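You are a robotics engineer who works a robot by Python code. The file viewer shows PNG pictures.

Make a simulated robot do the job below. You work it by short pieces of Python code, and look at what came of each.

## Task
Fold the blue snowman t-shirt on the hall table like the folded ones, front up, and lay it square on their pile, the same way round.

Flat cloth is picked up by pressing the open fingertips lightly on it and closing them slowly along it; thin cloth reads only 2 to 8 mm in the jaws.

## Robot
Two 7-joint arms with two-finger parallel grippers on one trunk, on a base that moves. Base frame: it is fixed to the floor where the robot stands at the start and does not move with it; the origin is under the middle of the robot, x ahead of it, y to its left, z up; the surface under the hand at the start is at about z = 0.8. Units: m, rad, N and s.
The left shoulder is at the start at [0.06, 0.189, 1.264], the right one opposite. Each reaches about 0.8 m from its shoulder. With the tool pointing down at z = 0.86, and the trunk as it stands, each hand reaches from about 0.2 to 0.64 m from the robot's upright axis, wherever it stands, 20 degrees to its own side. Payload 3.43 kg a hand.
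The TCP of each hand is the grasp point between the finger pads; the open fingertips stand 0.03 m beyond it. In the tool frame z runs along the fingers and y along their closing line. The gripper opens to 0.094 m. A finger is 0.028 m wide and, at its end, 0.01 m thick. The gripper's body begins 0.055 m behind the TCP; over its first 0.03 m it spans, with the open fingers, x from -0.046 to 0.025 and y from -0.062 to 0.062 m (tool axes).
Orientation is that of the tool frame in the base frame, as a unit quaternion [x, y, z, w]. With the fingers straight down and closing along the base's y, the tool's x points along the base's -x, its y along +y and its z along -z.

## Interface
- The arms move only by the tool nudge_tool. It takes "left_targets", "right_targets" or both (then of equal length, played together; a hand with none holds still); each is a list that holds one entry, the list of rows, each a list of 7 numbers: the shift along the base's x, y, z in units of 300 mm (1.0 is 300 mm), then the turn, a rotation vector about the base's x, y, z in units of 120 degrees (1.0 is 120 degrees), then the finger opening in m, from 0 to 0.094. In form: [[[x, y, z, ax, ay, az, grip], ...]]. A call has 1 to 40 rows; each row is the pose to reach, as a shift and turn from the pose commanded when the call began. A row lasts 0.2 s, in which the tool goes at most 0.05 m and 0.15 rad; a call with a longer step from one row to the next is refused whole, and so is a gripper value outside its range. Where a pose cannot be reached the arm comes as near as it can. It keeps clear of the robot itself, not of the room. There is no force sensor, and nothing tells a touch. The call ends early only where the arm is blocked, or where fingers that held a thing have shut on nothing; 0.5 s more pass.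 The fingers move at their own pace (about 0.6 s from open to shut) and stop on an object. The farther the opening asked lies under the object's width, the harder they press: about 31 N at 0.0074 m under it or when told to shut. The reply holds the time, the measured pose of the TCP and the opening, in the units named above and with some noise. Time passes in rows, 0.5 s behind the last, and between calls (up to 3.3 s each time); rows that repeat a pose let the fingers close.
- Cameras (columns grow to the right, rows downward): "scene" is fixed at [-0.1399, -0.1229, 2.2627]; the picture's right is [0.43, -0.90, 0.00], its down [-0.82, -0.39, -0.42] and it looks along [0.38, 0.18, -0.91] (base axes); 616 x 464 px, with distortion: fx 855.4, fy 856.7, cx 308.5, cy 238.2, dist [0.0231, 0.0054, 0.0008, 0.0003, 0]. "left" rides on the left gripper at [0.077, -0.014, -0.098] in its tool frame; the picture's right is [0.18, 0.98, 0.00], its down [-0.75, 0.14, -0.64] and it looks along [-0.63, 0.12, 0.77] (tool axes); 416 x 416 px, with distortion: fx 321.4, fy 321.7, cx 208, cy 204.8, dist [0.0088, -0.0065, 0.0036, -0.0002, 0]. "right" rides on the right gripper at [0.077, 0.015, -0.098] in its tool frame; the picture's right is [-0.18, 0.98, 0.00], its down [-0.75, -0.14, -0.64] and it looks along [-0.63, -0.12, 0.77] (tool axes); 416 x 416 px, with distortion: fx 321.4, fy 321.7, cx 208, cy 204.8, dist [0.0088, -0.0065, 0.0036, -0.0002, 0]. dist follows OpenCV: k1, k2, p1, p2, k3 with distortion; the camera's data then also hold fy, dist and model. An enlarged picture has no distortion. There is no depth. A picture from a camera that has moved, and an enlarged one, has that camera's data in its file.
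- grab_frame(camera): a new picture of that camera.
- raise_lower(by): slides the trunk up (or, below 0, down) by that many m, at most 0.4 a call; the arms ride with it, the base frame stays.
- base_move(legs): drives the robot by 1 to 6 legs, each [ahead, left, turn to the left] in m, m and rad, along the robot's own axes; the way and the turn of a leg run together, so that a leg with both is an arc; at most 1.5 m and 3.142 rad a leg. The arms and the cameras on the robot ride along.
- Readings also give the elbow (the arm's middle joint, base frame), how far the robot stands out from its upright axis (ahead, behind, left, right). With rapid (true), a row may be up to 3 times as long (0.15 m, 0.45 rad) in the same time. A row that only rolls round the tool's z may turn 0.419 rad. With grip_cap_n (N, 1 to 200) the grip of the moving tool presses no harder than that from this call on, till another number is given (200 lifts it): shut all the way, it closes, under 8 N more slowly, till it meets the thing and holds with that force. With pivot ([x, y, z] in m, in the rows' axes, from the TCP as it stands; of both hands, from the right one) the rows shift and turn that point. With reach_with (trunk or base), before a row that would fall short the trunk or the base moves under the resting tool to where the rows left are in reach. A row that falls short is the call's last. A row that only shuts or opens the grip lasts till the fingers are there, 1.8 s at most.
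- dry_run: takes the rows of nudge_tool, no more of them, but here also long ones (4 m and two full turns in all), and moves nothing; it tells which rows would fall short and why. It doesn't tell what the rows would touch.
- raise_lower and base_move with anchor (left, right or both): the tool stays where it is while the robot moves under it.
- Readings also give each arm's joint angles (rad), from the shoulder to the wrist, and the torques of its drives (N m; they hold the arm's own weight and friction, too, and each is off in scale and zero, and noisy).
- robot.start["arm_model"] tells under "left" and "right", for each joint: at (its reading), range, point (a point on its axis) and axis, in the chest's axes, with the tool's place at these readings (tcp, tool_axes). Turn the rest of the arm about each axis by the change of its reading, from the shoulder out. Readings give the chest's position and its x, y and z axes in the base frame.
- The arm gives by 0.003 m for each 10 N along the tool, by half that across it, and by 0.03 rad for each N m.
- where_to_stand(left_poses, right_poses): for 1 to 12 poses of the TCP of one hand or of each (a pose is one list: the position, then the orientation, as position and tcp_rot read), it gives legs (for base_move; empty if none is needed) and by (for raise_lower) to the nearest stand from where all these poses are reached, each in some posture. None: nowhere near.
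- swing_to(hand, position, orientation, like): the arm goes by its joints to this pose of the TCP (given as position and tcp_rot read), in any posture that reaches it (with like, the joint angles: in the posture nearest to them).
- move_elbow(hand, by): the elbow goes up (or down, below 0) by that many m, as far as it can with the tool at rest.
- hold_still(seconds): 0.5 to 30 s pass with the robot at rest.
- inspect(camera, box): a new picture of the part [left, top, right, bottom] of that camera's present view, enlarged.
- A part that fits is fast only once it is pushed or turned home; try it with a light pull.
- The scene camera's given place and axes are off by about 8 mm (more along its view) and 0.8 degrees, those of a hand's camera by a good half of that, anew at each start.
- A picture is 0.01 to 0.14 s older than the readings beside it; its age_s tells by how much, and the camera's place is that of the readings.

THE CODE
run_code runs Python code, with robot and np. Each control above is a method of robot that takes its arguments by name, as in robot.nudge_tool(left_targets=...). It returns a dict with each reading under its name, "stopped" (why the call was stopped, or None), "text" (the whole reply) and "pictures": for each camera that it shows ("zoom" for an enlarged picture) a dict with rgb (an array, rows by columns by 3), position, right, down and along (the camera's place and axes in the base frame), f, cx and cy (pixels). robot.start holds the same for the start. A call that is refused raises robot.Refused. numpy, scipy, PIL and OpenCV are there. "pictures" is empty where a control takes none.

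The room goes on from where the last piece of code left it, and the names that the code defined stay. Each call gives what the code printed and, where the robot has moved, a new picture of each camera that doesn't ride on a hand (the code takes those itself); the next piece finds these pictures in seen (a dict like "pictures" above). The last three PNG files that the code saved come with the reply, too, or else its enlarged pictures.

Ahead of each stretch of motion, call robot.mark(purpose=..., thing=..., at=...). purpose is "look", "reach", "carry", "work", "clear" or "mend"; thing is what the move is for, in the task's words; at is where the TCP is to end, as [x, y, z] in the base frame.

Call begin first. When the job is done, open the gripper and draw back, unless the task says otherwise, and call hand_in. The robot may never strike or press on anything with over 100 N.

Request:
begin()

```text
The code runs in /workdir/runs/start0.
time: 0.0
left_position: [0.3916, 0.2853, 1.0424]
left_tcp_rot: [0.002, 1.0, -0.001, 0.003]
left_grip_width: 0.094
left_joint angles: [0.283, 0.433, 0.421, 1.904, 0.005, 0.377, -0.293]
left_joint torques: [0.17, -7.51, -5.39, -2.94, -0.05, 0.04, -0.08]
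left_elbow: [0.2611, 0.2471, 1.4871]
right_position: [0.348, -0.0285, 1.0549]
right_tcp_rot: [0.001, 1.0, 0.002, 0.002]
right_grip_width: 0.094
right_joint angles: [-0.508, 0.363, 0.433, 1.965, 0.002, 0.375, 0.508]
right_joint torques: [0.01, -10.3, -7.91, -2.94, 0.0, 0.04, 0.03]
right_elbow: [0.23, -0.0941, 1.499]
trunk travel left (down, up): [-0.836, 0.154]
robot x, y, heading: [0.0007, -0.0006, -0.004]
stands out: [0.44, 0.23, 0.35, 0.28]
chest position: [0.0017, 0.0009, 1.264]
chest axes: [[1.0, 0.0, -0.0014], [0.0, 1.0, -0.0008], [0.0014, 0.0008, 1.0]]
at 0 s; pictures: scene
```

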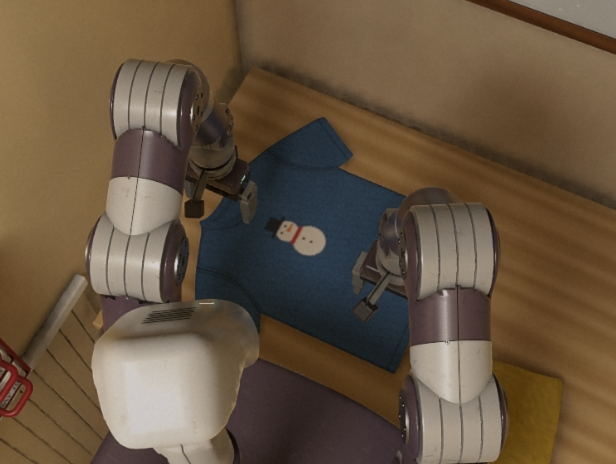

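```python
from PIL import Image
print(robot.start.keys())
print(robot.start['arm_model'])
for c in ['left','right','scene']:
    r=robot.grab_frame(camera=c)
    p=r['pictures'][c]
    print(c,{k:v for k,v in p.items() if k!='rgb'})
    Image.fromarray(p['rgb']).resize((p['rgb'].shape[1]*2,p['rgb'].shape[0]*2),Image.LANCZOS).save(f'{c}.png')
```

```text
dict_keys(['stopped', 'text', 'time', 'left_position', 'left_tcp_rot', 'left_grip_width', 'left_joint angles', 'left_joint torques', 'left_elbow', 'right_position', 'right_tcp_rot', 'right_grip_width', 'right_joint angles', 'right_joint torques', 'right_elbow', 'trunk travel left (down, up)', 'robot x, y, heading', 'stands out', 'chest position', 'chest axes', 'pictures', 'arm_model'])
{'left': {'at': [0.28327, 0.43337, 0.42132, 1.90398, 0.00541, 0.37717, -0.29252], 'range': [[-2.25147, 2.25147], [-0.31416, 2.70526], [-0.45379, 1.65806], [0.03491, 2.56563], [-2.86234, 2.86234], [-2.00713, 0.95993], [-3.00197, 3.00197]], 'point': [[0.0583, 0.1879, -0.0994], [0.0582, 0.1878, 0.0006], [0.122, 0.2063, 0.1448], [0.2587, 0.2461, 0.2231], [0.3207, 0.2642, 0.1559], [0.3869, 0.2835, -0.0146], [0.3875, 0.2836, -0.0846]], 'axis': [[-0.0014, -0.0008, 1.0], [-0.2795, 0.9601, 0.0004], [-0.2795, 0.9601, 0.0004], [-0.2795, 0.9601, 0.0004], [-0.36, -0.1052, 0.927], [-0.2843, 0.9587, -0.0016], [-0.0075, -0.0005, 1.0]], 'slides': [False, False, False, False, False, False, False], 'tcp': [0.3885, 0.2836, -0.2196], 'tool_axes': [[-1.0, 0.0043, -0.0075], [0.0043, 1.0, 0.0006], [0.0075, 0.0005, -1.0]]}, 'right': {'at': [-0.50737, 0.36373, 0.43267, 1.96489, 0.00209, 0.37437, 0.50754], 'range': [[-2.25147, 2.25147], [-0.31416, 2.70526], [-0.45379, 1.65806], [0.03491, 2.56563], [-2.86234, 2.86234], [-2.00713, 0.95993], [-3.00197, 3.00197]], 'point':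 [[0.0583, -0.1898, -0.0997], [0.0582, -0.1899, 0.0003], [0.1073, -0.1625, 0.1488], [0.2276, -0.0957, 0.2353], [0.2839, -0.0644, 0.1679], [0.3438, -0.0311, -0.0028], [0.3442, -0.0308, -0.0728]], 'axis': [[0.0014, 0.0008, -1.0], [-0.4858, 0.874, 0.0], [-0.4858, 0.874, 0.0], [-0.4858, 0.874, 0.0], [0.3258, 0.1811, -0.928], [-0.4842, 0.875, 0.0008], [0.0062, 0.0043, -1.0]], 'slides': [False, False, False, False, False, False, False], 'tcp': [0.3451, -0.0302, -0.2078], 'tool_axes': [[-1.0, 0.0022, -0.0062], [0.0021, 1.0, 0.0043], [0.0062, 0.0043, -1.0]]}}
left {'position': array([0.3133, 0.2713, 1.1397]), 'right': array([-0.1781,  0.984 , -0.0018]), 'down': array([0.7507, 0.1371, 0.6462]), 'along': array([ 0.6362,  0.1138, -0.7631]), 'f': 321.4, 'cx': 208.0, 'cy': 204.8, 'fy': 321.7, 'dist': array([ 0.0088, -0.0065,  0.0036, -0.0002,  0.    ]), 'model': 'radial', 'age_s': 0.036}
right {'position': array([ 0.2711, -0.0144,  1.1522]), 'right': array([0.1879, 0.9822, 0.0039]), 'down': array([ 0.7503, -0.146 ,  0.6449]), 'along': array([ 0.6339, -0.1183, -0.7644]), 'f': 321.4, 'cx': 208.0, 'cy': 204.8, 'fy': 321.7, 'dist': array([ 0.0088, -0.0065,  0.0036, -0.0002,  0.    ]), 'model': 'radial', 'age_s': 0.05}
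scene {'position': array([-0.1399, -0.1229,  2.2627]), 'right': array([ 0.4266, -0.9044,  0.    ]), 'down': array([-0.8191, -0.3863, -0.424 ]), 'along': array([ 0.3835,  0.1809, -0.9057]), 'f': 855.4, 'cx': 308.5, 'cy': 238.2, 'fy': 856.7, 'dist': array([0.0231, 0.0054, 0.0008, 0.0003, 0.    ]), 'model': 'radial', 'age_s': 0.034}
at 0 s; pictures: left.png, right.png, scene.png
```

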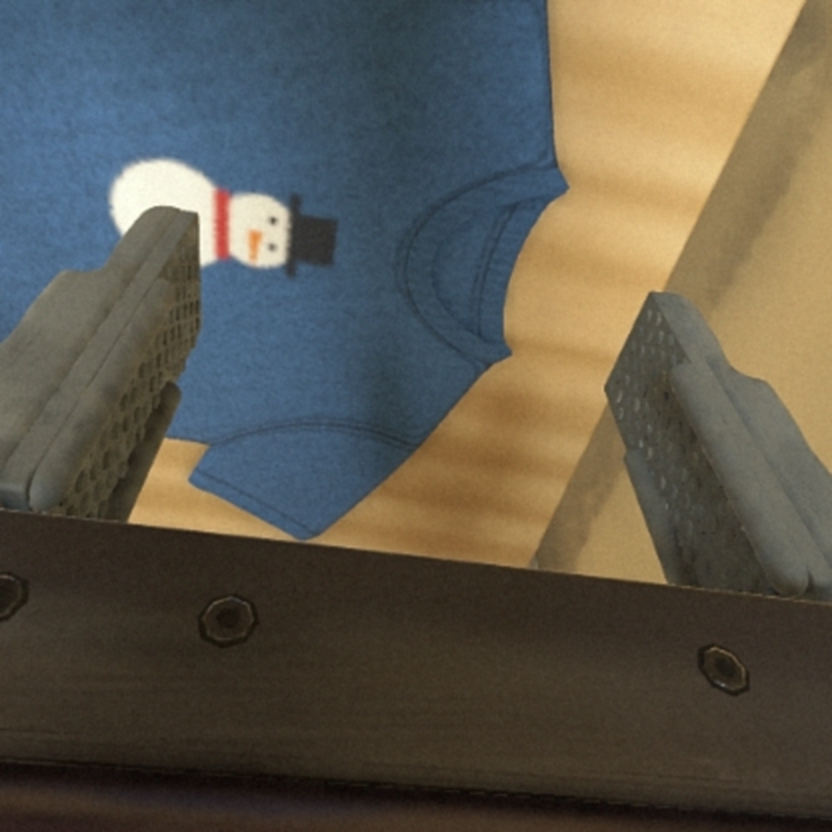

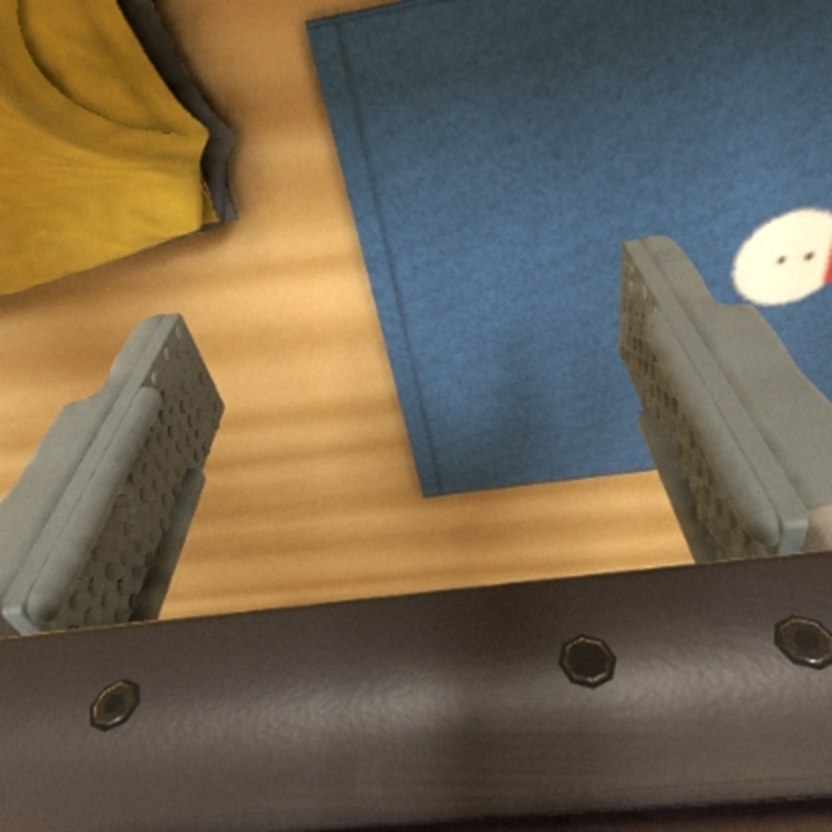

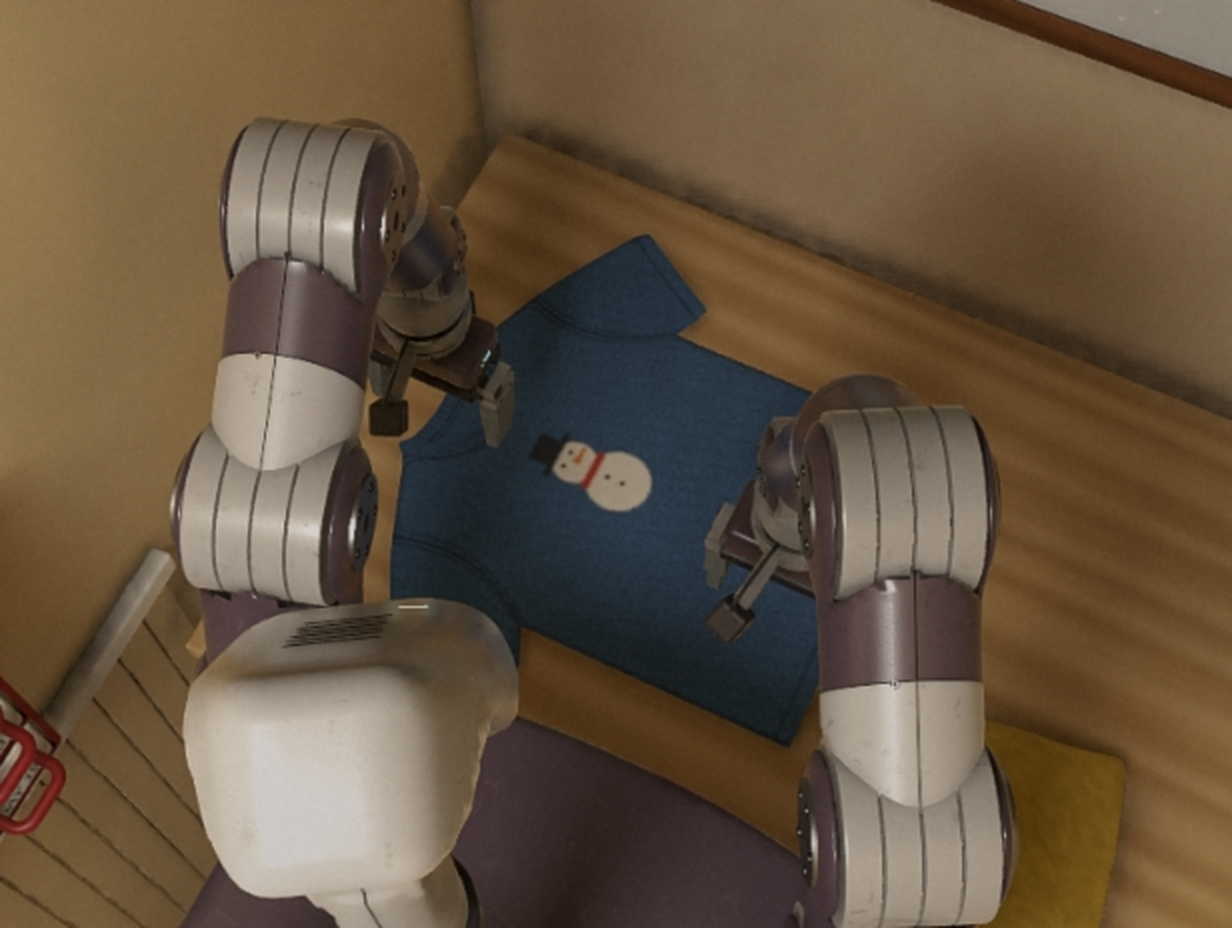

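```python
import cv2
from PIL import ImageDraw
def K(p):
    return np.array([[p['f'],0,p['cx']],[0,p.get('fy',p['f']),p['cy']],[0,0,1]])
def Dd(p):
    d=p.get('dist',None)
    return np.zeros(5) if d is None else np.array(d,float)
def Rm(p):
    R=np.array([p['right'],p['down'],p['along']],float)
    u,s,vt=np.linalg.svd(R); return u@vt
def proj(p,P):
    P=np.asarray(P,float).reshape(-1,3)
    c=(P-np.array(p['position']))@Rm(p).T
    x=c[:,0]/c[:,2]; y=c[:,1]/c[:,2]
    k1,k2,p1,p2,k3=Dd(p); r2=x*x+y*y
    rad=1+k1*r2+k2*r2**2+k3*r2**3
    xd=x*rad+2*p1*x*y+p2*(r2+2*x*x); yd=y*rad+p1*(r2+2*y*y)+2*p2*x*y
    uv=np.stack([p['f']*xd+p['cx'],p.get('fy',p['f'])*yd+p['cy']],1)
    uv[(c[:,2]<=0.01)|(r2>2)]=-1e4
    return uv
def ray(p,uv):
    n=cv2.undistortPoints(np.array(uv,float).reshape(-1,1,2),K(p),Dd(p)).reshape(-1,2)
    d=np.c_[n,np.ones(len(n))]@Rm(p)
    return d/np.linalg.norm(d,axis=1,keepdims=True)
def back(p,uv,z):
    d=ray(p,uv); o=np.array(p['position'])
    return o+d*((z-o[2])/d[:,2])[:,None]
def tri(obs):
    A=np.zeros((3,3));b=np.zeros(3)
    for p,uv in obs:
        d=ray(p,uv)[0];M=np.eye(3)-np.outer(d,d);A+=M;b+=M@np.array(p['position'])
    X=np.linalg.solve(A,b)
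    return X,[float(np.linalg.norm((np.eye(3)-np.outer(ray(p,uv)[0],ray(p,uv)[0]))@(X-np.array(p['position'])))) for p,uv in obs]
def ortho(p,z=0.8,xr=(0.1,0.85),yr=(-0.65,0.55),res=0.001,grid=0.05,gain=1.0,name=None):
    # picture up = +x, picture left = +y
    xs=np.arange(xr[1],xr[0],-res); ys=np.arange(yr[1],yr[0],-res)
    X,Y=np.meshgrid(xs,ys,indexing='ij')
    uv=proj(p,np.stack([X,Y,np.full_like(X,z)],-1)).reshape(X.shape+(2,)).astype(np.float32)
    im=cv2.remap(p['rgb'],uv[...,0],uv[...,1],cv2.INTER_CUBIC)
    im=np.clip(im*float(gain),0,255).astype(np.uint8)
    I=Image.fromarray(im)
    if grid:
        d=ImageDraw.Draw(I,'RGBA')
        for x in np.arange(np.ceil(xr[0]/grid)*grid,xr[1],grid):
            v=(xr[1]-x)/res; d.line([(0,v),(I.width,v)],fill=(255,255,255,60)); d.text((2,v-10),f'{x:.2f}',fill=(255,255,0,255))
        for y in np.arange(np.ceil(yr[0]/grid)*grid,yr[1],grid):
            u=(yr[1]-y)/res; d.line([(u,0),(u,I.height)],fill=(255,255,255,60)); d.text((u+2,2),f'{y:.2f}',fill=(255,255,0,255))
    if name: I.save(name)
    return I
def grab(c):
    return robot.grab_frame(camera=c)['pictures'][c]
P0={c:grab(c) for c in ['left','right','scene']}
for c in P0: ortho(P0[c],name=f'o_{c}.png',gain=1.5 if c=='scene' else 1)
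print(tri([(P0['right'],(781/2,260/2)),(P0['scene'],(622/2,484/2))]))
print(tri([(P0['left'],(333/2,219/2)),(P0['scene'],(530/2,457/2))]))
print(tri([(P0['right'],(308/2,22/2)),(P0['scene'],(791/2,745/2))]))
print(tri([(P0['left'],(306/2,540/2)),(P0['scene'],(648/2,235/2))]))
print(tri([(P0['left'],(190/2,480/2)),(P0['scene'],(705/2,313/2))]))
```

```text
(array([0.46506487, 0.1533863 , 0.83188404]), [0.004436695082400157, 0.0044366950824001545])
(array([0.46351681, 0.25202173, 0.80463108]), [0.0026353200717568804, 0.00263532007175693])
(array([ 0.32034276, -0.07931804,  0.76576355]), [0.0005460160521002456, 0.0005460160521002933])
(array([0.72850004, 0.25480868, 0.81632764]), [0.0035846624329299442, 0.0035846624329300167])
(array([0.67317407, 0.16727025, 0.81547131]), [0.005026079168359398, 0.005026079168359718])
at 0 s; pictures: o_left.png, o_right.png, o_scene.png
```

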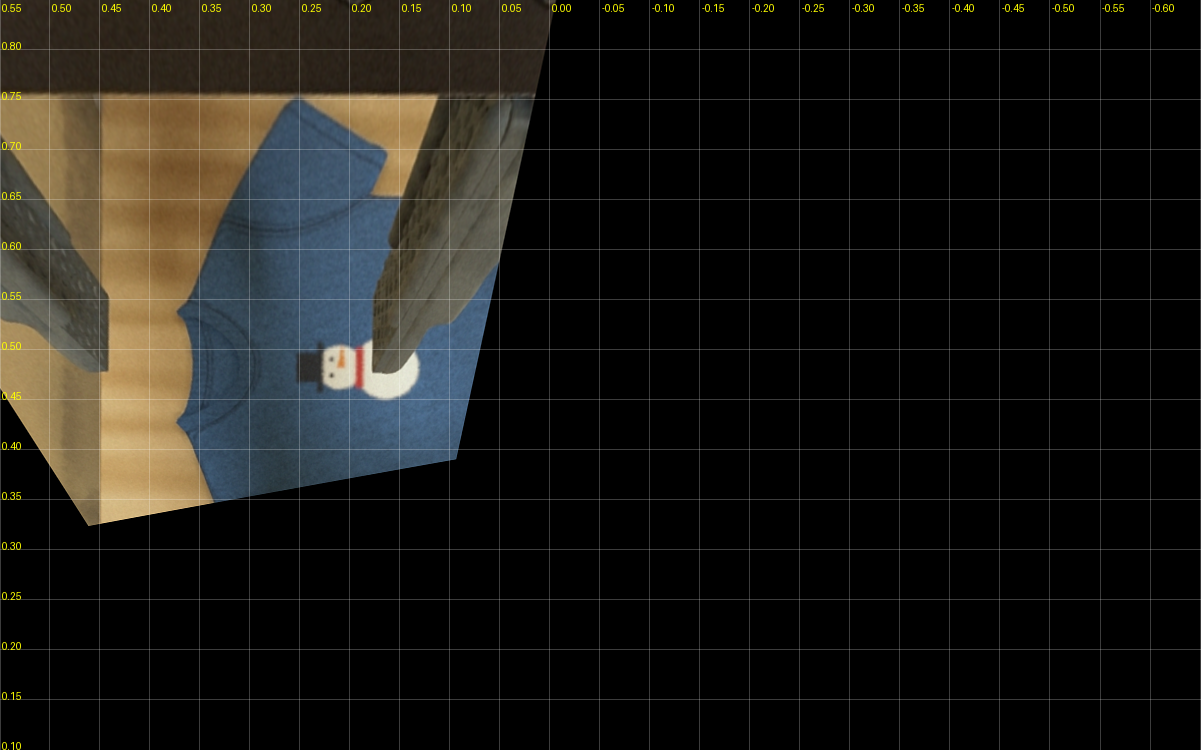

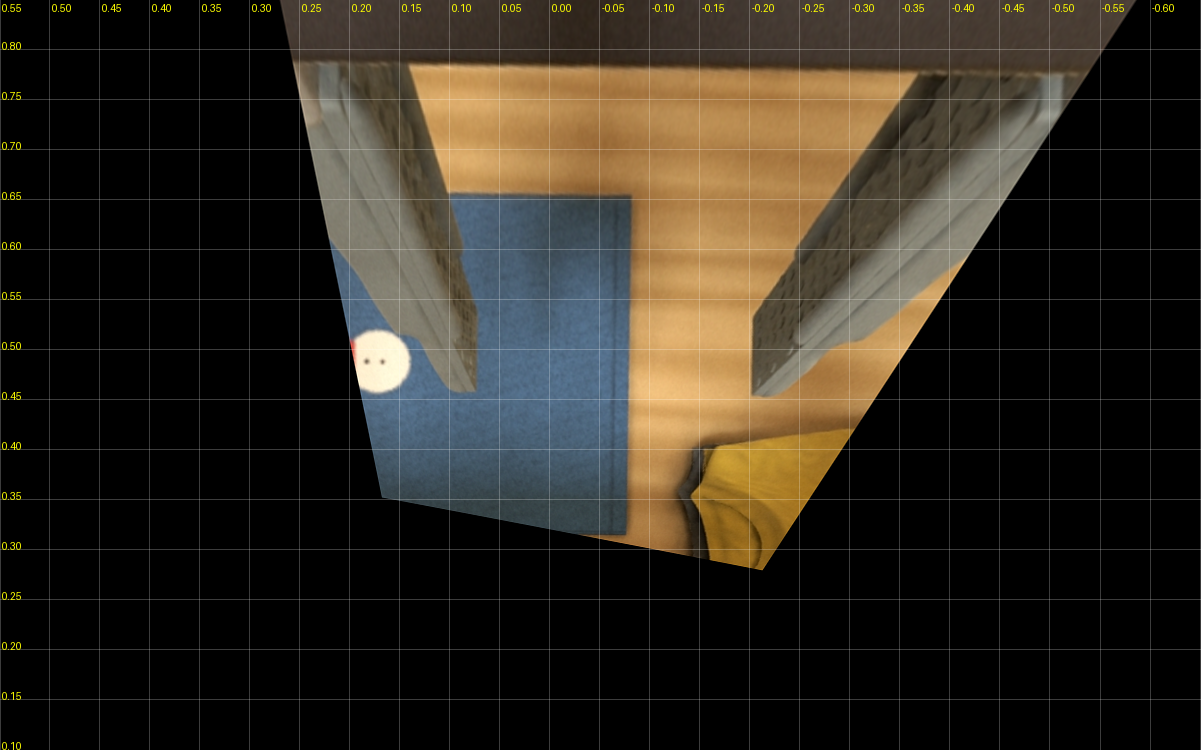

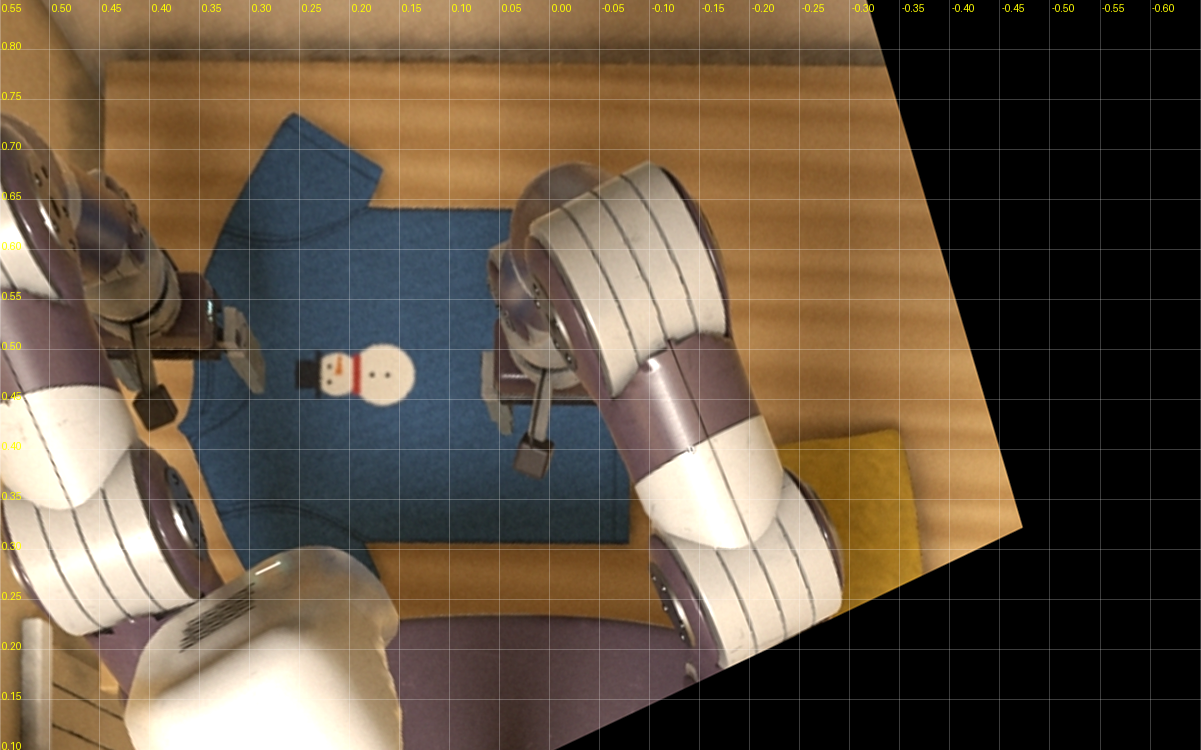

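```python
def insp(c,box,name=None,gain=1.0):
    r=robot.inspect(camera=c,box=list(box))
    p=r['pictures']['zoom']
    if name: Image.fromarray(np.clip(p['rgb']*float(gain),0,255).astype(np.uint8)).save(name)
    return p
z1=insp('right',[0,0,160,160],'z1.png',1.3)
z2=insp('left',[170,50,310,190],'z2.png',1.3)
z3=insp('scene',[470,340,616,464],'z3.png',1.6)
print(z1['rgb'].shape,{k:v for k,v in z1.items() if k!='rgb'})
```

```text
(416, 416, 3) {'position': array([ 0.2711, -0.0144,  1.1522]), 'right': array([0.1879, 0.9822, 0.0039]), 'down': array([ 0.7503, -0.146 ,  0.6449]), 'along': array([ 0.6339, -0.1183, -0.7644]), 'f': 830.0, 'cx': 538.8, 'cy': 531.7, 'age_s': 0.05}
at 0 s; pictures: z1.png, z2.png, z3.png
```

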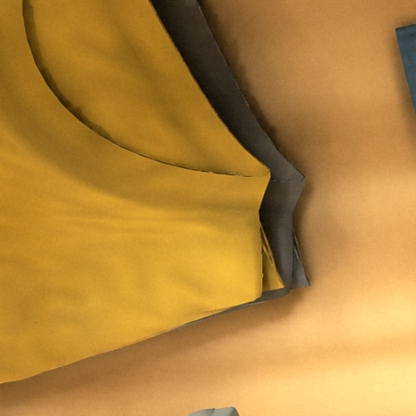

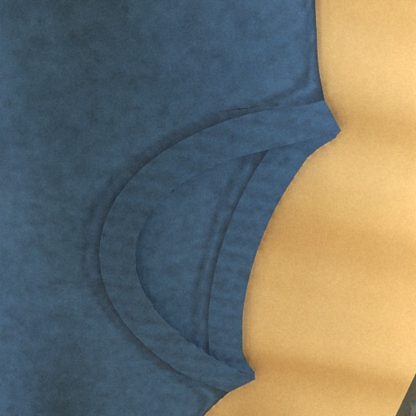

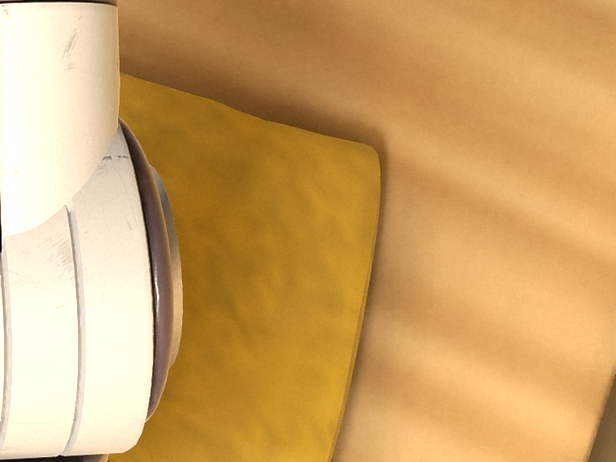

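```python
from scipy.spatial.transform import Rotation as Ro, Slerp
# pile key points in z1 (right hand camera), for some heights
for z in [0.80,0.82,0.835]:
    pts=back(z1,[(270,177),(260,299),(0,383),(60,100),(25,20),(150,0),(200,172)],z)
    print(z,np.round(pts[:,:2],3).tolist())
    print('   scene',np.round(back(z3,[(122,73),(380,147),(372,270),(332,460)],z)[:,:2],3).tolist())
print('blue collar',np.round(back(z2,[(340,130),(255,379),(136,255),(100,255),(243,300)],0.8)[:,:2],3).tolist())
ortho(z1,z=0.825,xr=(0.22,0.45),yr=(-0.38,-0.05),res=0.0004,grid=0.02,name='a.png',gain=1.2)

R0=Ro.from_quat([0,1,0,0])
def ori(yaw,tilt_y=0,tilt_x=0):
    # tilt_y>0: fingers point toward +x ; tilt_x>0: fingers point toward +y
    return Ro.from_euler('x',tilt_x,degrees=True)*Ro.from_euler('y',-tilt_y,degrees=True)*Ro.from_euler('z',yaw,degrees=True)*R0
cmd={h:[np.array(robot.start[h+'_position'],float),Ro.from_quat(robot.start[h+'_tcp_rot']),0.094] for h in ['left','right']}
def rows(h,poses):
    p0,r0,_=cmd[h]
    return [[*((np.array(p)-p0)/0.3).tolist(),*((r*r0.inv()).as_rotvec()/np.radians(120)).tolist(),float(g)] for p,r,g in poses]
def tcp_from_tip(tip,r): return np.array(tip,float)-0.03*r.apply([0,0,1])
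seq=[(0.383,0.80,0),(0.383,1.0,0),(0.383,1.17,0),(0.383,1.17,20),(0.56,0.98,20),(0.37,0.81,45)]
L=[(tcp_from_tip([x,0.325,z],ori(-90,t)),ori(-90,t),0.05) for x,z,t in seq]
R=[(tcp_from_tip([x,-0.06,z],ori(90,t)),ori(90,t),0.05) for x,z,t in seq]
print(robot.dry_run(left_targets=[rows('left',L)],right_targets=[rows('right',R)])['text'])
```

```text
0.8 [[0.356, -0.141], [0.405, -0.166], [0.422, -0.306], [0.314, -0.209], [0.288, -0.207], [0.291, -0.159], [0.349, -0.168]]
   scene [[0.405, -0.226], [0.423, -0.348], [0.365, -0.363], [0.275, -0.374]]
0.82 [[0.352, -0.134], [0.398, -0.157], [0.413, -0.289], [0.312, -0.198], [0.287, -0.196], [0.289, -0.151], [0.345, -0.159]]
   scene [[0.398, -0.225], [0.415, -0.345], [0.358, -0.359], [0.269, -0.37]]
0.835 [[0.348, -0.128], [0.392, -0.151], [0.407, -0.277], [0.31, -0.19], [0.286, -0.188], [0.289, -0.145], [0.342, -0.153]]
   scene [[0.392, -0.224], [0.409, -0.342], [0.353, -0.357], [0.265, -0.368]]
blue collar [[0.428, 0.375], [0.54, 0.375], [0.49, 0.312], [0.493, 0.298], [0.503, 0.359]]
left hand would fall short: row 6 (row 6: joint 3, 7 at its end (1 is at the shoulder); short by 0.174 m and 0.314 rad; another posture of the arm reaches the last pose; with reach_with the robot looks for a place from which the rows are in reach)
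at 0 s; pictures: scene, a.png
```

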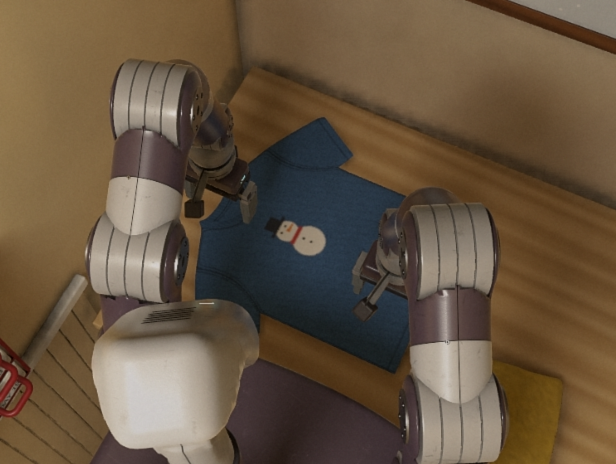

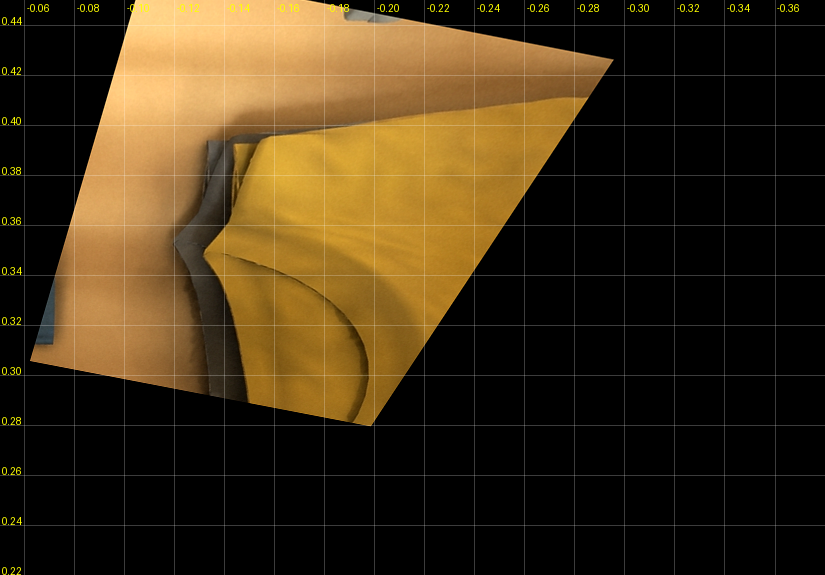

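```python
def lin(seq,ns):
    out=[np.array(seq[0],float)]
    for a,b,n in zip(seq[:-1],seq[1:],ns):
        for k in range(1,n+1): out.append(np.array(a)+(np.array(b)-np.array(a))*k/n)
    return out
def test(h,yaw,y,seq,ns):
    Lp=[(tcp_from_tip([x,y,z],ori(yaw,t)),ori(yaw,t),0.05) for x,z,t in lin(seq,ns)]
    r=robot.dry_run(**{h+'_targets':[rows(h,Lp)]})
    return r['text']
for T in [25,35,45]:
  for xe in [0.37,0.42]:
    seq=[(0.383,0.80,0),(0.383,1.17,10),(xe+0.19,0.98,15),(xe+0.14,0.94,20),(xe,0.81,T)]
    for h,yaw,y in [('left',-90,0.325),('left',90,0.325),('right',90,-0.06),('right',-90,-0.06)]:
        print(T,xe,h,yaw,test(h,yaw,y,seq,[10,8,4,14])[:230])
```

```text
25 0.37 left -90 left hand would fall short: row 30, 31, 32, 33, 34, 35, 36, 37 (row 30: joint 3, 7 at its end (1 is at the shoulder); short by 0.008 m and 0.017 rad; another posture of the arm reaches the last pose; with reach_with the robot look
25 0.37 left 90 every row is in reach
25 0.37 right 90 every row is in reach
25 0.37 right -90 right hand would fall short: row 30, 31, 32, 33, 34, 35, 36, 37 (row 30: joint 3, 7 at its end (1 is at the shoulder); short by 0.008 m and 0.017 rad; another posture of the arm reaches the last pose; with reach_with the robot loo
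25 0.42 left -90 left hand would fall short: row 33, 34, 35, 36, 37 (row 33: joint 3, 7 at its end (1 is at the shoulder); short by 0.006 m and 0.017 rad; another posture of the arm reaches the last pose; with reach_with the robot looks for a plac
25 0.42 left 90 every row is in reach
25 0.42 right 90 every row is in reach
25 0.42 right -90 right hand would fall short: row 33, 34, 35, 36, 37 (row 33: joint 3, 7 at its end (1 is at the shoulder); short by 0.006 m and 0.017 rad; another posture of the arm reaches the last pose; with reach_with the robot looks for a pla
35 0.37 left -90 left hand would fall short: row 28, 29, 30, 31, 32, 33, 34, 35, 36, 37 (row 28: joint 3, 7 at its end (1 is at the shoulder); short by 0.007 m and 0.017 rad; another posture of the arm reaches the last pose; with reach_with the ro
35 0.37 left 90 every row is in reach
35 0.37 right 90 every row is in reach
35 0.37 right -90 right hand would fall short: row 28, 29, 30, 31, 32, 33, 34, 35, 36, 37 (row 28: joint 3, 7 at its end (1 is at the shoulder); short by 0.007 m and 0.017 rad; another posture of the arm reaches the last pose; with reach_with the r
35 0.42 left -90 left hand would fall short: row 30, 31, 32, 33, 34, 35, 36, 37 (row 30: joint 3, 7 at its end (1 is at the shoulder); short by 0.005 m and 0.017 rad; another posture of the arm reaches the last pose; with reach_with the robot look
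35 0.42 left 90 every row is in reach
35 0.42 right 90 every row is in reach
35 0.42 right -90 right hand would fall short: row 30, 31, 32, 33, 34, 35, 36, 37 (row 30: joint 3, 7 at its end (1 is at the shoulder); short by 0.005 m and 0.017 rad; another posture of the arm reaches the last pose; with reach_with the robot loo
45 0.37 left -90 left hand would fall short: row 27, 28, 29, 30, 31, 32, 33, 34, 35, 36, 37 (row 27: joint 3, 7 at its end (1 is at the shoulder); short by 0.008 m and 0.017 rad; another posture of the arm reaches the last pose; with reach_with th
45 0.37 left 90 every row is in reach
45 0.37 right 90 every row is in reach
45 0.37 right -90 right hand would fall short: row 27, 28, 29, 30, 31, 32, 33, 34, 35, 36, 37 (row 27: joint 3, 7 at its end (1 is at the shoulder); short by 0.008 m and 0.017 rad; another posture of the arm reaches the last pose; with reach_with t
45 0.42 left -90 left hand would fall short: row 29, 30, 31, 32, 33, 34, 35, 36, 37 (row 29: joint 3, 7 at its end (1 is at the shoulder); short by 0.012 m and 0.035 rad; another posture of the arm reaches the last pose; with reach_with the robot 
45 0.42 left 90 every row is in reach
45 0.42 right 90 every row is in reach
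45 0.42 right -90 right hand would fall short: row 29, 30, 31, 32, 33, 34, 35, 36, 37 (row 29: joint 3, 7 at its end (1 is at the shoulder); short by 0.013 m and 0.035 rad; another posture of the arm reaches the last pose; with reach_with the robot
at 0 s; pictures: scene
```

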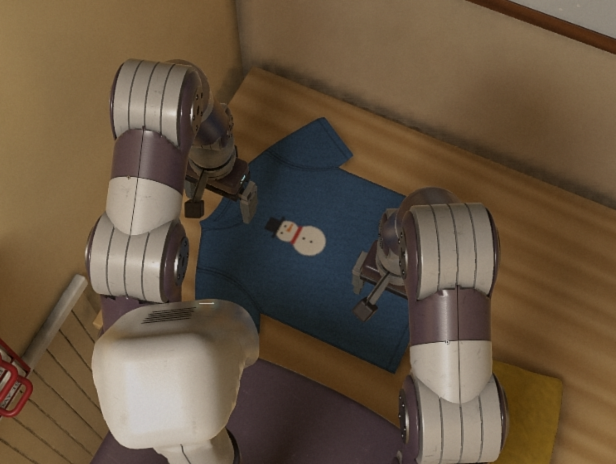

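```python
last=robot.start
def show(r):
    for h in ['left','right']:
        print(h,'pos',np.round(r[h+'_position'],4),'cmd',np.round(cmd[h][0],4),'rot err',np.round((Ro.from_quat(r[h+'_tcp_rot'])*cmd[h][1].inv()).as_rotvec(),3),'grip',r[h+'_grip_width'])
        print('   q',r[h+'_joint angles'],'tau',r[h+'_joint torques'])
    print('t',r['time'],'stopped',r['stopped'],'chest',r['chest position'],'base',r['robot x, y, heading'])
def play(left=None,right=None,dry=False,**kw):
    global last
    a={}
    if left is not None: a['left_targets']=[rows('left',left)]
    if right is not None: a['right_targets']=[rows('right',right)]
    if dry:
        t=robot.dry_run(**a)['text']; print(t); return t
    r=robot.nudge_tool(**a,**kw); last=r
    if left is not None: cmd['left']=[np.array(left[-1][0],float),left[-1][1],left[-1][2]]
    if right is not None: cmd['right']=[np.array(right[-1][0],float),right[-1][1],right[-1][2]]
    show(r)
    if r['stopped']: print(r['text'])
    return r
def ease(n,a=0.25):
    # trapezoid speed profile, n samples ending at 1
    t=np.linspace(0,1,2001); v=np.minimum(1,np.minimum(t/a,(1-t)/a)); s=np.cumsum(v); s/=s[-1]
    return np.interp(np.arange(1,n+1)/n,t,s)
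def seg(h,p,r,g,n,start=None,a=0.25):
    p0,r0,g0=start if start is not None else cmd[h]
    rv=(r*r0.inv()).as_rotvec()
    return [(p0+(np.array(p)-p0)*s,Ro.from_rotvec(rv*s)*r0,g0+(g-g0)*s) for s in ease(n,a)]
robot.mark(purpose='reach',thing='blue snowman t-shirt, near fold line at shoulder and hem',at=[0.383,0.325,0.83])
r=play(left=seg('left',[0.383,0.325,0.89],ori(90),0.05,15),right=seg('right',[0.383,-0.06,0.89],ori(90),0.05,15))
P1={c:grab(c) for c in ['left','right','scene']}
def sv(p,name,k=2,gain=1.0):
    Image.fromarray(np.clip(p['rgb']*float(gain),0,255).astype(np.uint8)).resize((int(p['rgb'].shape[1]*k),int(p['rgb'].shape[0]*k)),Image.LANCZOS).save(name)
sv(P1['left'],'l.png');sv(P1['right'],'r.png')
```

```text
left pos [0.3822 0.3239 0.8913] cmd [0.383 0.325 0.89 ] rot err [-0.001  0.001  0.001] grip 0.049
   q [0.396, 0.852, 0.548, 1.627, -0.002, 0.117, 1.178] tau [-0.15, -9.32, -5.23, -0.88, -0.16, 0.02, 0.01]
right pos [ 0.3827 -0.061   0.8909] cmd [ 0.383 -0.06   0.89 ] rot err [0.    0.    0.003] grip 0.049
   q [-0.375, 0.843, 0.56, 1.63, 0.01, 0.106, -1.206] tau [0.13, -13.17, -7.08, -1.54, 0.07, 0.02, 0.01]
t 4.2 stopped None chest [0.0025, 0.0013, 1.2642] base [0.0007, -0.0006, -0.004]
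at 4 s; pictures: scene, l.png, r.png
```

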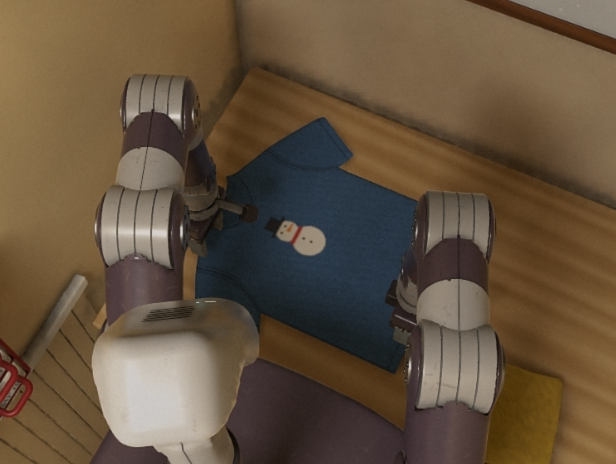

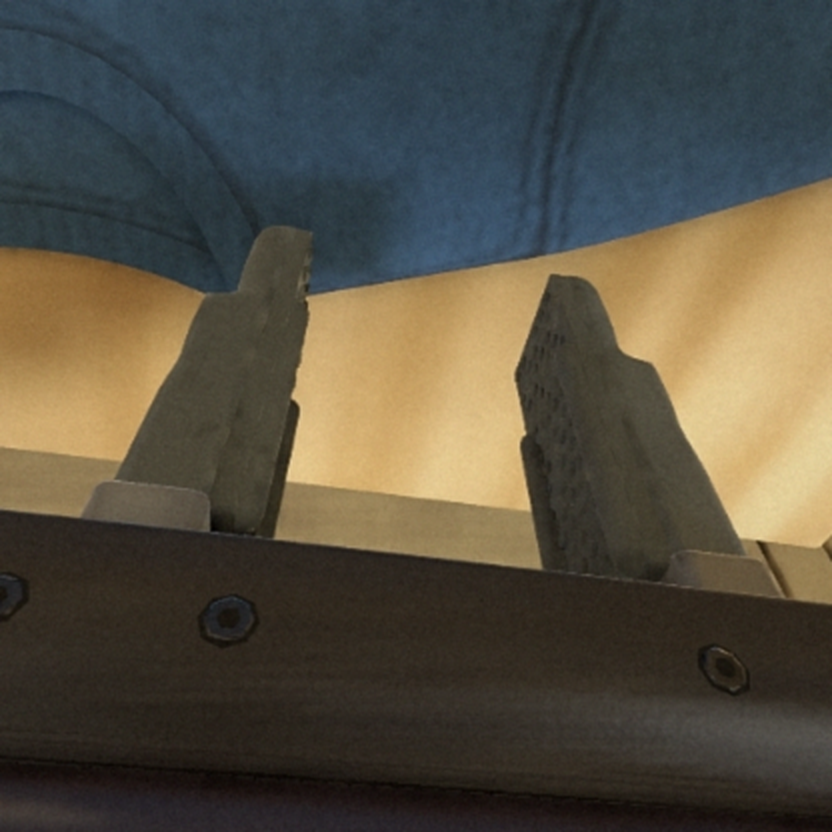

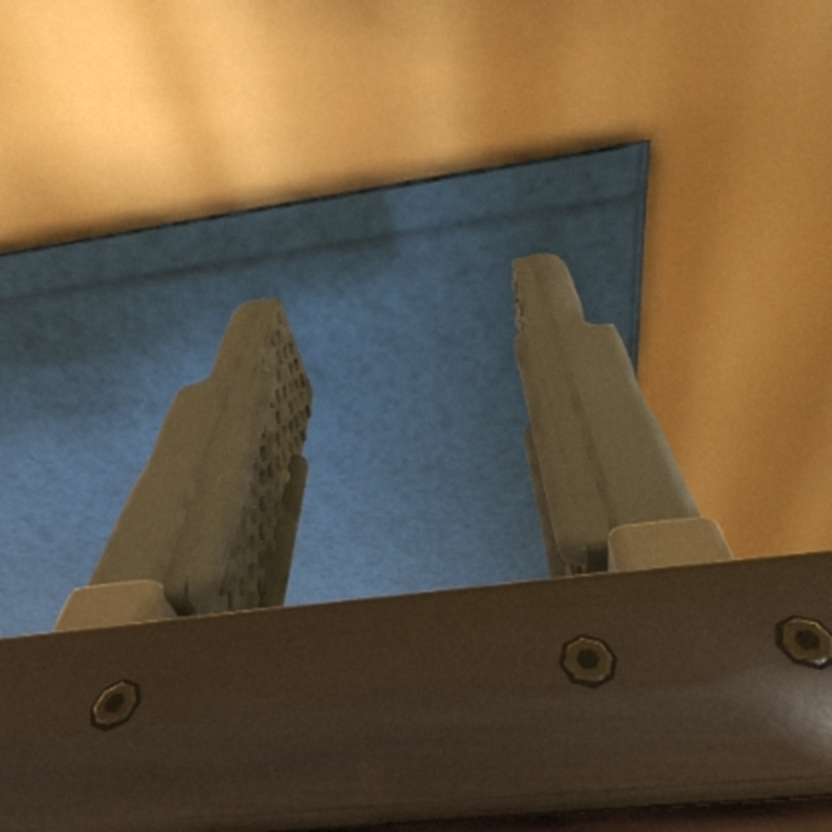

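```python
def side(ims,name):
    W=sum(i.width for i in ims);H=max(i.height for i in ims)
    o=Image.new('RGB',(W,H));x=0
    for i in ims:o.paste(i,(x,0));x+=i.width
    o.save(name)
kw=dict(z=0.803,xr=(0.28,0.56),yr=(0.26,0.47),res=0.0004,grid=0.02)
side([ortho(P0['left'],gain=1.3,**kw),ortho(P1['left'],gain=1.6,**kw),ortho(P1['scene'],gain=2,**kw)],'a.png')
kw=dict(z=0.803,xr=(0.28,0.56),yr=(-0.14,0.04),res=0.0004,grid=0.02)
side([ortho(P0['right'],gain=1.3,**kw),ortho(P1['right'],gain=1.3,**kw),ortho(P0['scene'],gain=2,**kw)],'b.png')
print(tri([(z1,(396,27)),(P1['right'],(650/2-.25,141/2-.25))]))
# fingertip corners as the model sees them
for h in ['left','right']:
    p=np.array(last[h+'_position']);R=Ro.from_quat(last[h+'_tcp_rot'])
    c=[p+R.apply([sx*0.014,sy*0.0245,0.03]) for sy in(-1,1) for sx in (1,-1)]
    print(h,np.round(proj(P1[h],c)*2))
    p=np.array(robot.start[h+'_position']);R=Ro.from_quat(robot.start[h+'_tcp_rot'])
    c=[p+R.apply([sx*0.014,sy*0.047,0.03]) for sy in(-1,1) for sx in (1,-1)]
    print(h,np.round(proj(P0[h],c)*2))
```

```text
(array([ 0.31555094, -0.07249343,  0.80804638]), [0.001531672199916432, 0.0015316721999164657])
left [[312. 239.]
 [302. 347.]
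 [534. 278.]
 [501. 377.]]
left [[207. 226.]
 [210. 336.]
 [631. 297.]
 [588. 393.]]
right [[298. 279.]
 [332. 378.]
 [519. 240.]
 [529. 348.]]
right [[200. 294.]
 [244. 390.]
 [627. 220.]
 [625. 332.]]
at 4 s; pictures: a.png, b.png
```

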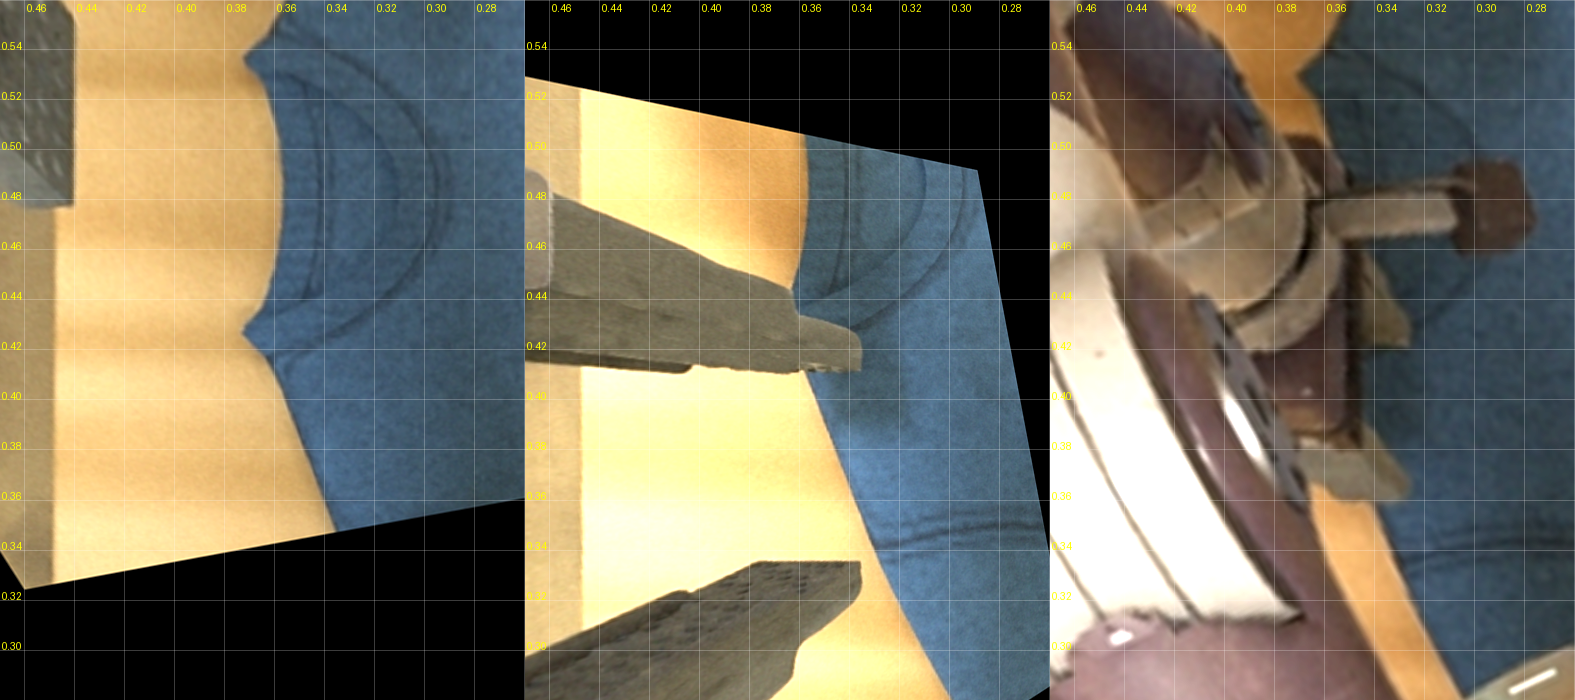

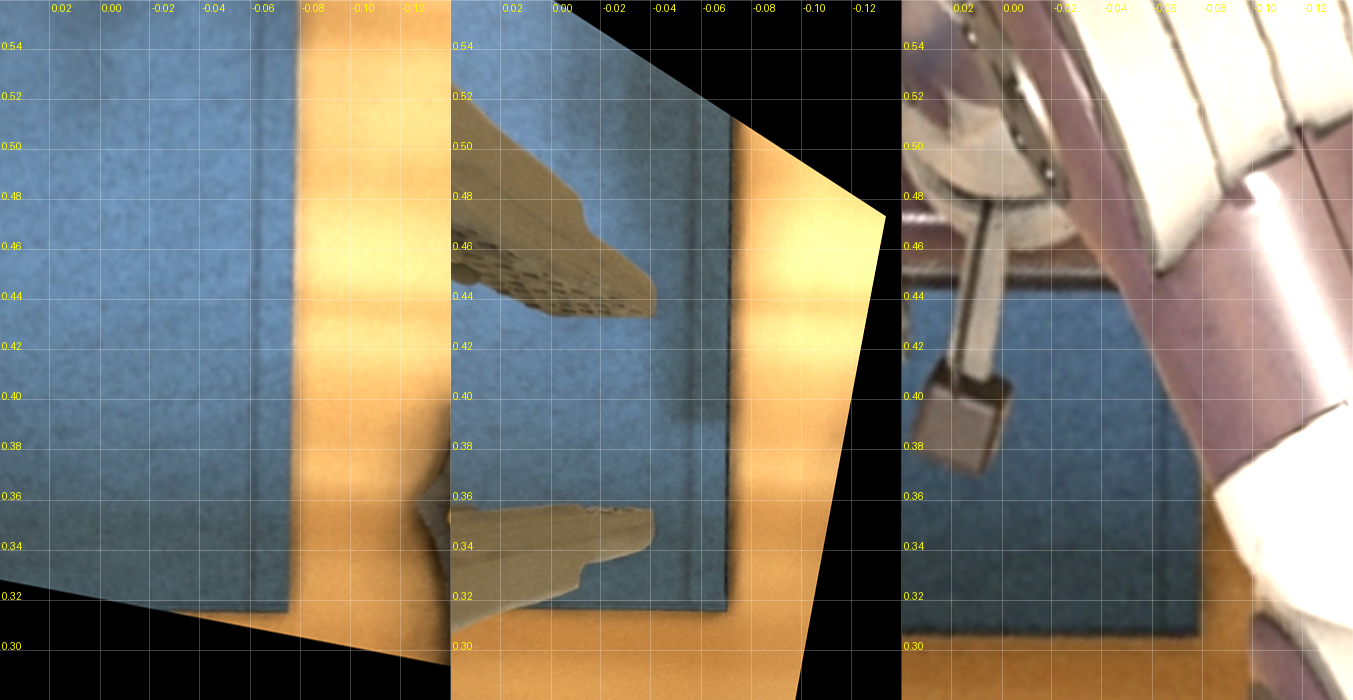

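```python
from scipy.optimize import least_squares
def h2(u,v): return np.array([(u+.5)/2-.5,(v+.5)/2-.5])
def adj(p,d):
    R=Rm(p); q=dict(p)
    q['position']=np.array(p['position'])+R.T@d[3:6]
    R2=Ro.from_rotvec(d[:3]).as_matrix()@R
    q['right'],q['down'],q['along']=R2
    return q
def o2p(p,x,y,z=0.803): return proj(p,[x,y,z])[0]
S=P0['scene']
PT={ 'ct_near':[('left',z2,(340,130)),('scene',S,h2(403,443))],
 'ct_far':[('left',z2,(255,379)),('scene',P1['scene'],o2p(P1['scene'],0.529,0.371))],
 'hem_near':[('right',z1,(396,27)),('right',P1['right'],h2(650,141)),('scene',S,h2(791,745))],
 'b1':[('right',P0['right'],h2(781,260)),('scene',S,h2(622,484))],
 'b2':[('right',P0['right'],h2(809,256)),('scene',S,h2(609,477))],
 'sl_tip':[('left',P0['left'],h2(306,541)),('scene',S,h2(648,234))],
 'sl_c':[('left',P0['left'],h2(189,480)),('scene',S,h2(706,313))],
 'pit':[('left',P0['left'],h2(209,445)),('scene',S,h2(679,335))],
 'seam':[('left',P1['left'],o2p(P1['left'],0.339,0.329)),('scene',P1['scene'],o2p(P1['scene'],0.333,0.327))],
 'neck':[('left',P0['left'],o2p(P0['left'],0.483,0.3100)),('left',P1['left'],o2p(P1['left'],0.481,0.3095))],
 'backneck':[('left',P0['left'],o2p(P0['left'],0.483,0.3568)),('left',P1['left'],o2p(P1['left'],0.481,0.3566))],
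 'hem_far':[('right',P0['right'],h2(424,497))],
}
FT=[('left',P0['left'],robot.start,[(-1,1,198,212),(-1,-1,199,330),(1,1,652,292),(1,-1,606,388)]),
    ('left',P1['left'],last,[(-1,1,313,232),(1,1,553,275),(1,-1,516,377)]),
    ('right',P0['right'],robot.start,[(-1,1,180,314),(-1,-1,224,410),(1,1,624,241),(1,-1,621,352)]),
    ('right',P1['right'],last,[(-1,1,277,298),(-1,-1,313,398),(1,1,513,260)])]
names=list(PT)
def unpack(v): return {'left':v[0:6],'right':v[6:12],'scene':v[12:18]},v[18],v[19:22],v[22:].reshape(-1,2)
def resid(v):
    D,zc,ft,xy=unpack(v);r=[]
    for c,(sa,st) in {'left':(0.005,0.003),'right':(0.005,0.003),'scene':(0.009,0.007)}.items():
        r+=list(D[c][:3]/sa)+list(D[c][3:]/st)
    r+=list((ft-[0.014,0.001,0.03])/[0.002,0.002,0.0015])
    for n,q in zip(names,xy):
        for c,p,uv in PT[n]:
            r+=list((back(adj(p,D[c]),[uv],zc)[0,:2]-q)/0.0015)
    for c,p,rd,ob in FT:
        P=np.array(rd[c+'_position']);R=Ro.from_quat(rd[c+'_tcp_rot']);w=rd[c+'_grip_width']
        for sy,sx,u,vv in ob:
            r+=list((proj(adj(p,D[c]),P+R.apply([sx*ft[0],sy*(w/2+ft[1]),ft[2]]))[0]-h2(u,vv))/1.5)
    return np.array(r)
v0=np.r_[np.zeros(18),0.803,0.014,0.001,0.03,np.concatenate([back(PT[n][0][1],[PT[n][0][2]],0.803)[0,:2] for n in names])]
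s=least_squares(resid,v0);CAL,zc,ft,xy=unpack(s.x)
cov=np.linalg.inv(s.jac.T@s.jac)
print('rms',np.sqrt(np.mean(s.fun**2)),'zc',zc,np.sqrt(cov[18,18]),'ft',ft)
for c in CAL: print(c,np.round(CAL[c],4))
for n,q in zip(names,xy): print(n,np.round(q,4))
```

```text
rms 0.623873654403934 zc 0.8061138362851438 0.0023126408606131636 ft [0.0140147  0.00167537 0.0288829 ]
left [-0.0072 -0.0063 -0.0016 -0.0024  0.0024  0.0034]
right [ 0.0007  0.0028  0.0051  0.0035 -0.004   0.0003]
scene [-0.004  -0.0013 -0.0034 -0.0029 -0.0012  0.0036]
ct_near [0.4285 0.3722]
ct_far [0.5357 0.3734]
hem_near [ 0.3133 -0.0734]
b1 [0.4796 0.1653]
b2 [0.4804 0.1802]
sl_tip [0.7417 0.2586]
sl_c [0.6841 0.1685]
pit [0.6479 0.183 ]
seam [0.3404 0.3303]
neck [0.4806 0.3103]
backneck [0.4805 0.3561]
hem_far [ 0.643  -0.0757]
at 4 s; pictures: none, as the robot has not moved
```

```python
_grab=grab
def grab(c): return adj(_grab(c),CAL[c])
def zoom(c,box,name=None,gain=1.0): return adj(insp(c,box,name,gain),CAL[c])
r=play(left=seg('left',[0.382,0.328,0.829],ori(90),0.05,7,a=0.4),right=seg('right',[0.379,-0.057,0.829],ori(90),0.05,7,a=0.4))
P2={c:grab(c) for c in ['left','right','scene']}
sv(P2['left'],'l.png',gain=1.4);sv(P2['right'],'r.png',gain=1.4)
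```

```text
left pos [0.3811 0.3266 0.8335] cmd [0.382 0.328 0.829] rot err [-0.    -0.003  0.003] grip 0.0488
   q [0.407, 1.04, 0.555, 1.477, 0.014, 0.066, 1.152] tau [-0.33, -7.32, -3.99, -1.78, -0.02, -0.12, -0.08]
right pos [ 0.3779 -0.0581  0.8315] cmd [ 0.379 -0.057  0.829] rot err [ 0.001 -0.001  0.003] grip 0.049
   q [-0.391, 1.035, 0.572, 1.48, 0.007, 0.049, -1.19] tau [-0.02, -11.23, -5.34, -0.84, -0.05, -0.01, 0.03]
t 6.0 stopped None chest [0.0007, 0.0002, 1.2645] base [0.0007, -0.0006, -0.004]
at 6 s; pictures: scene, l.png, r.png
```

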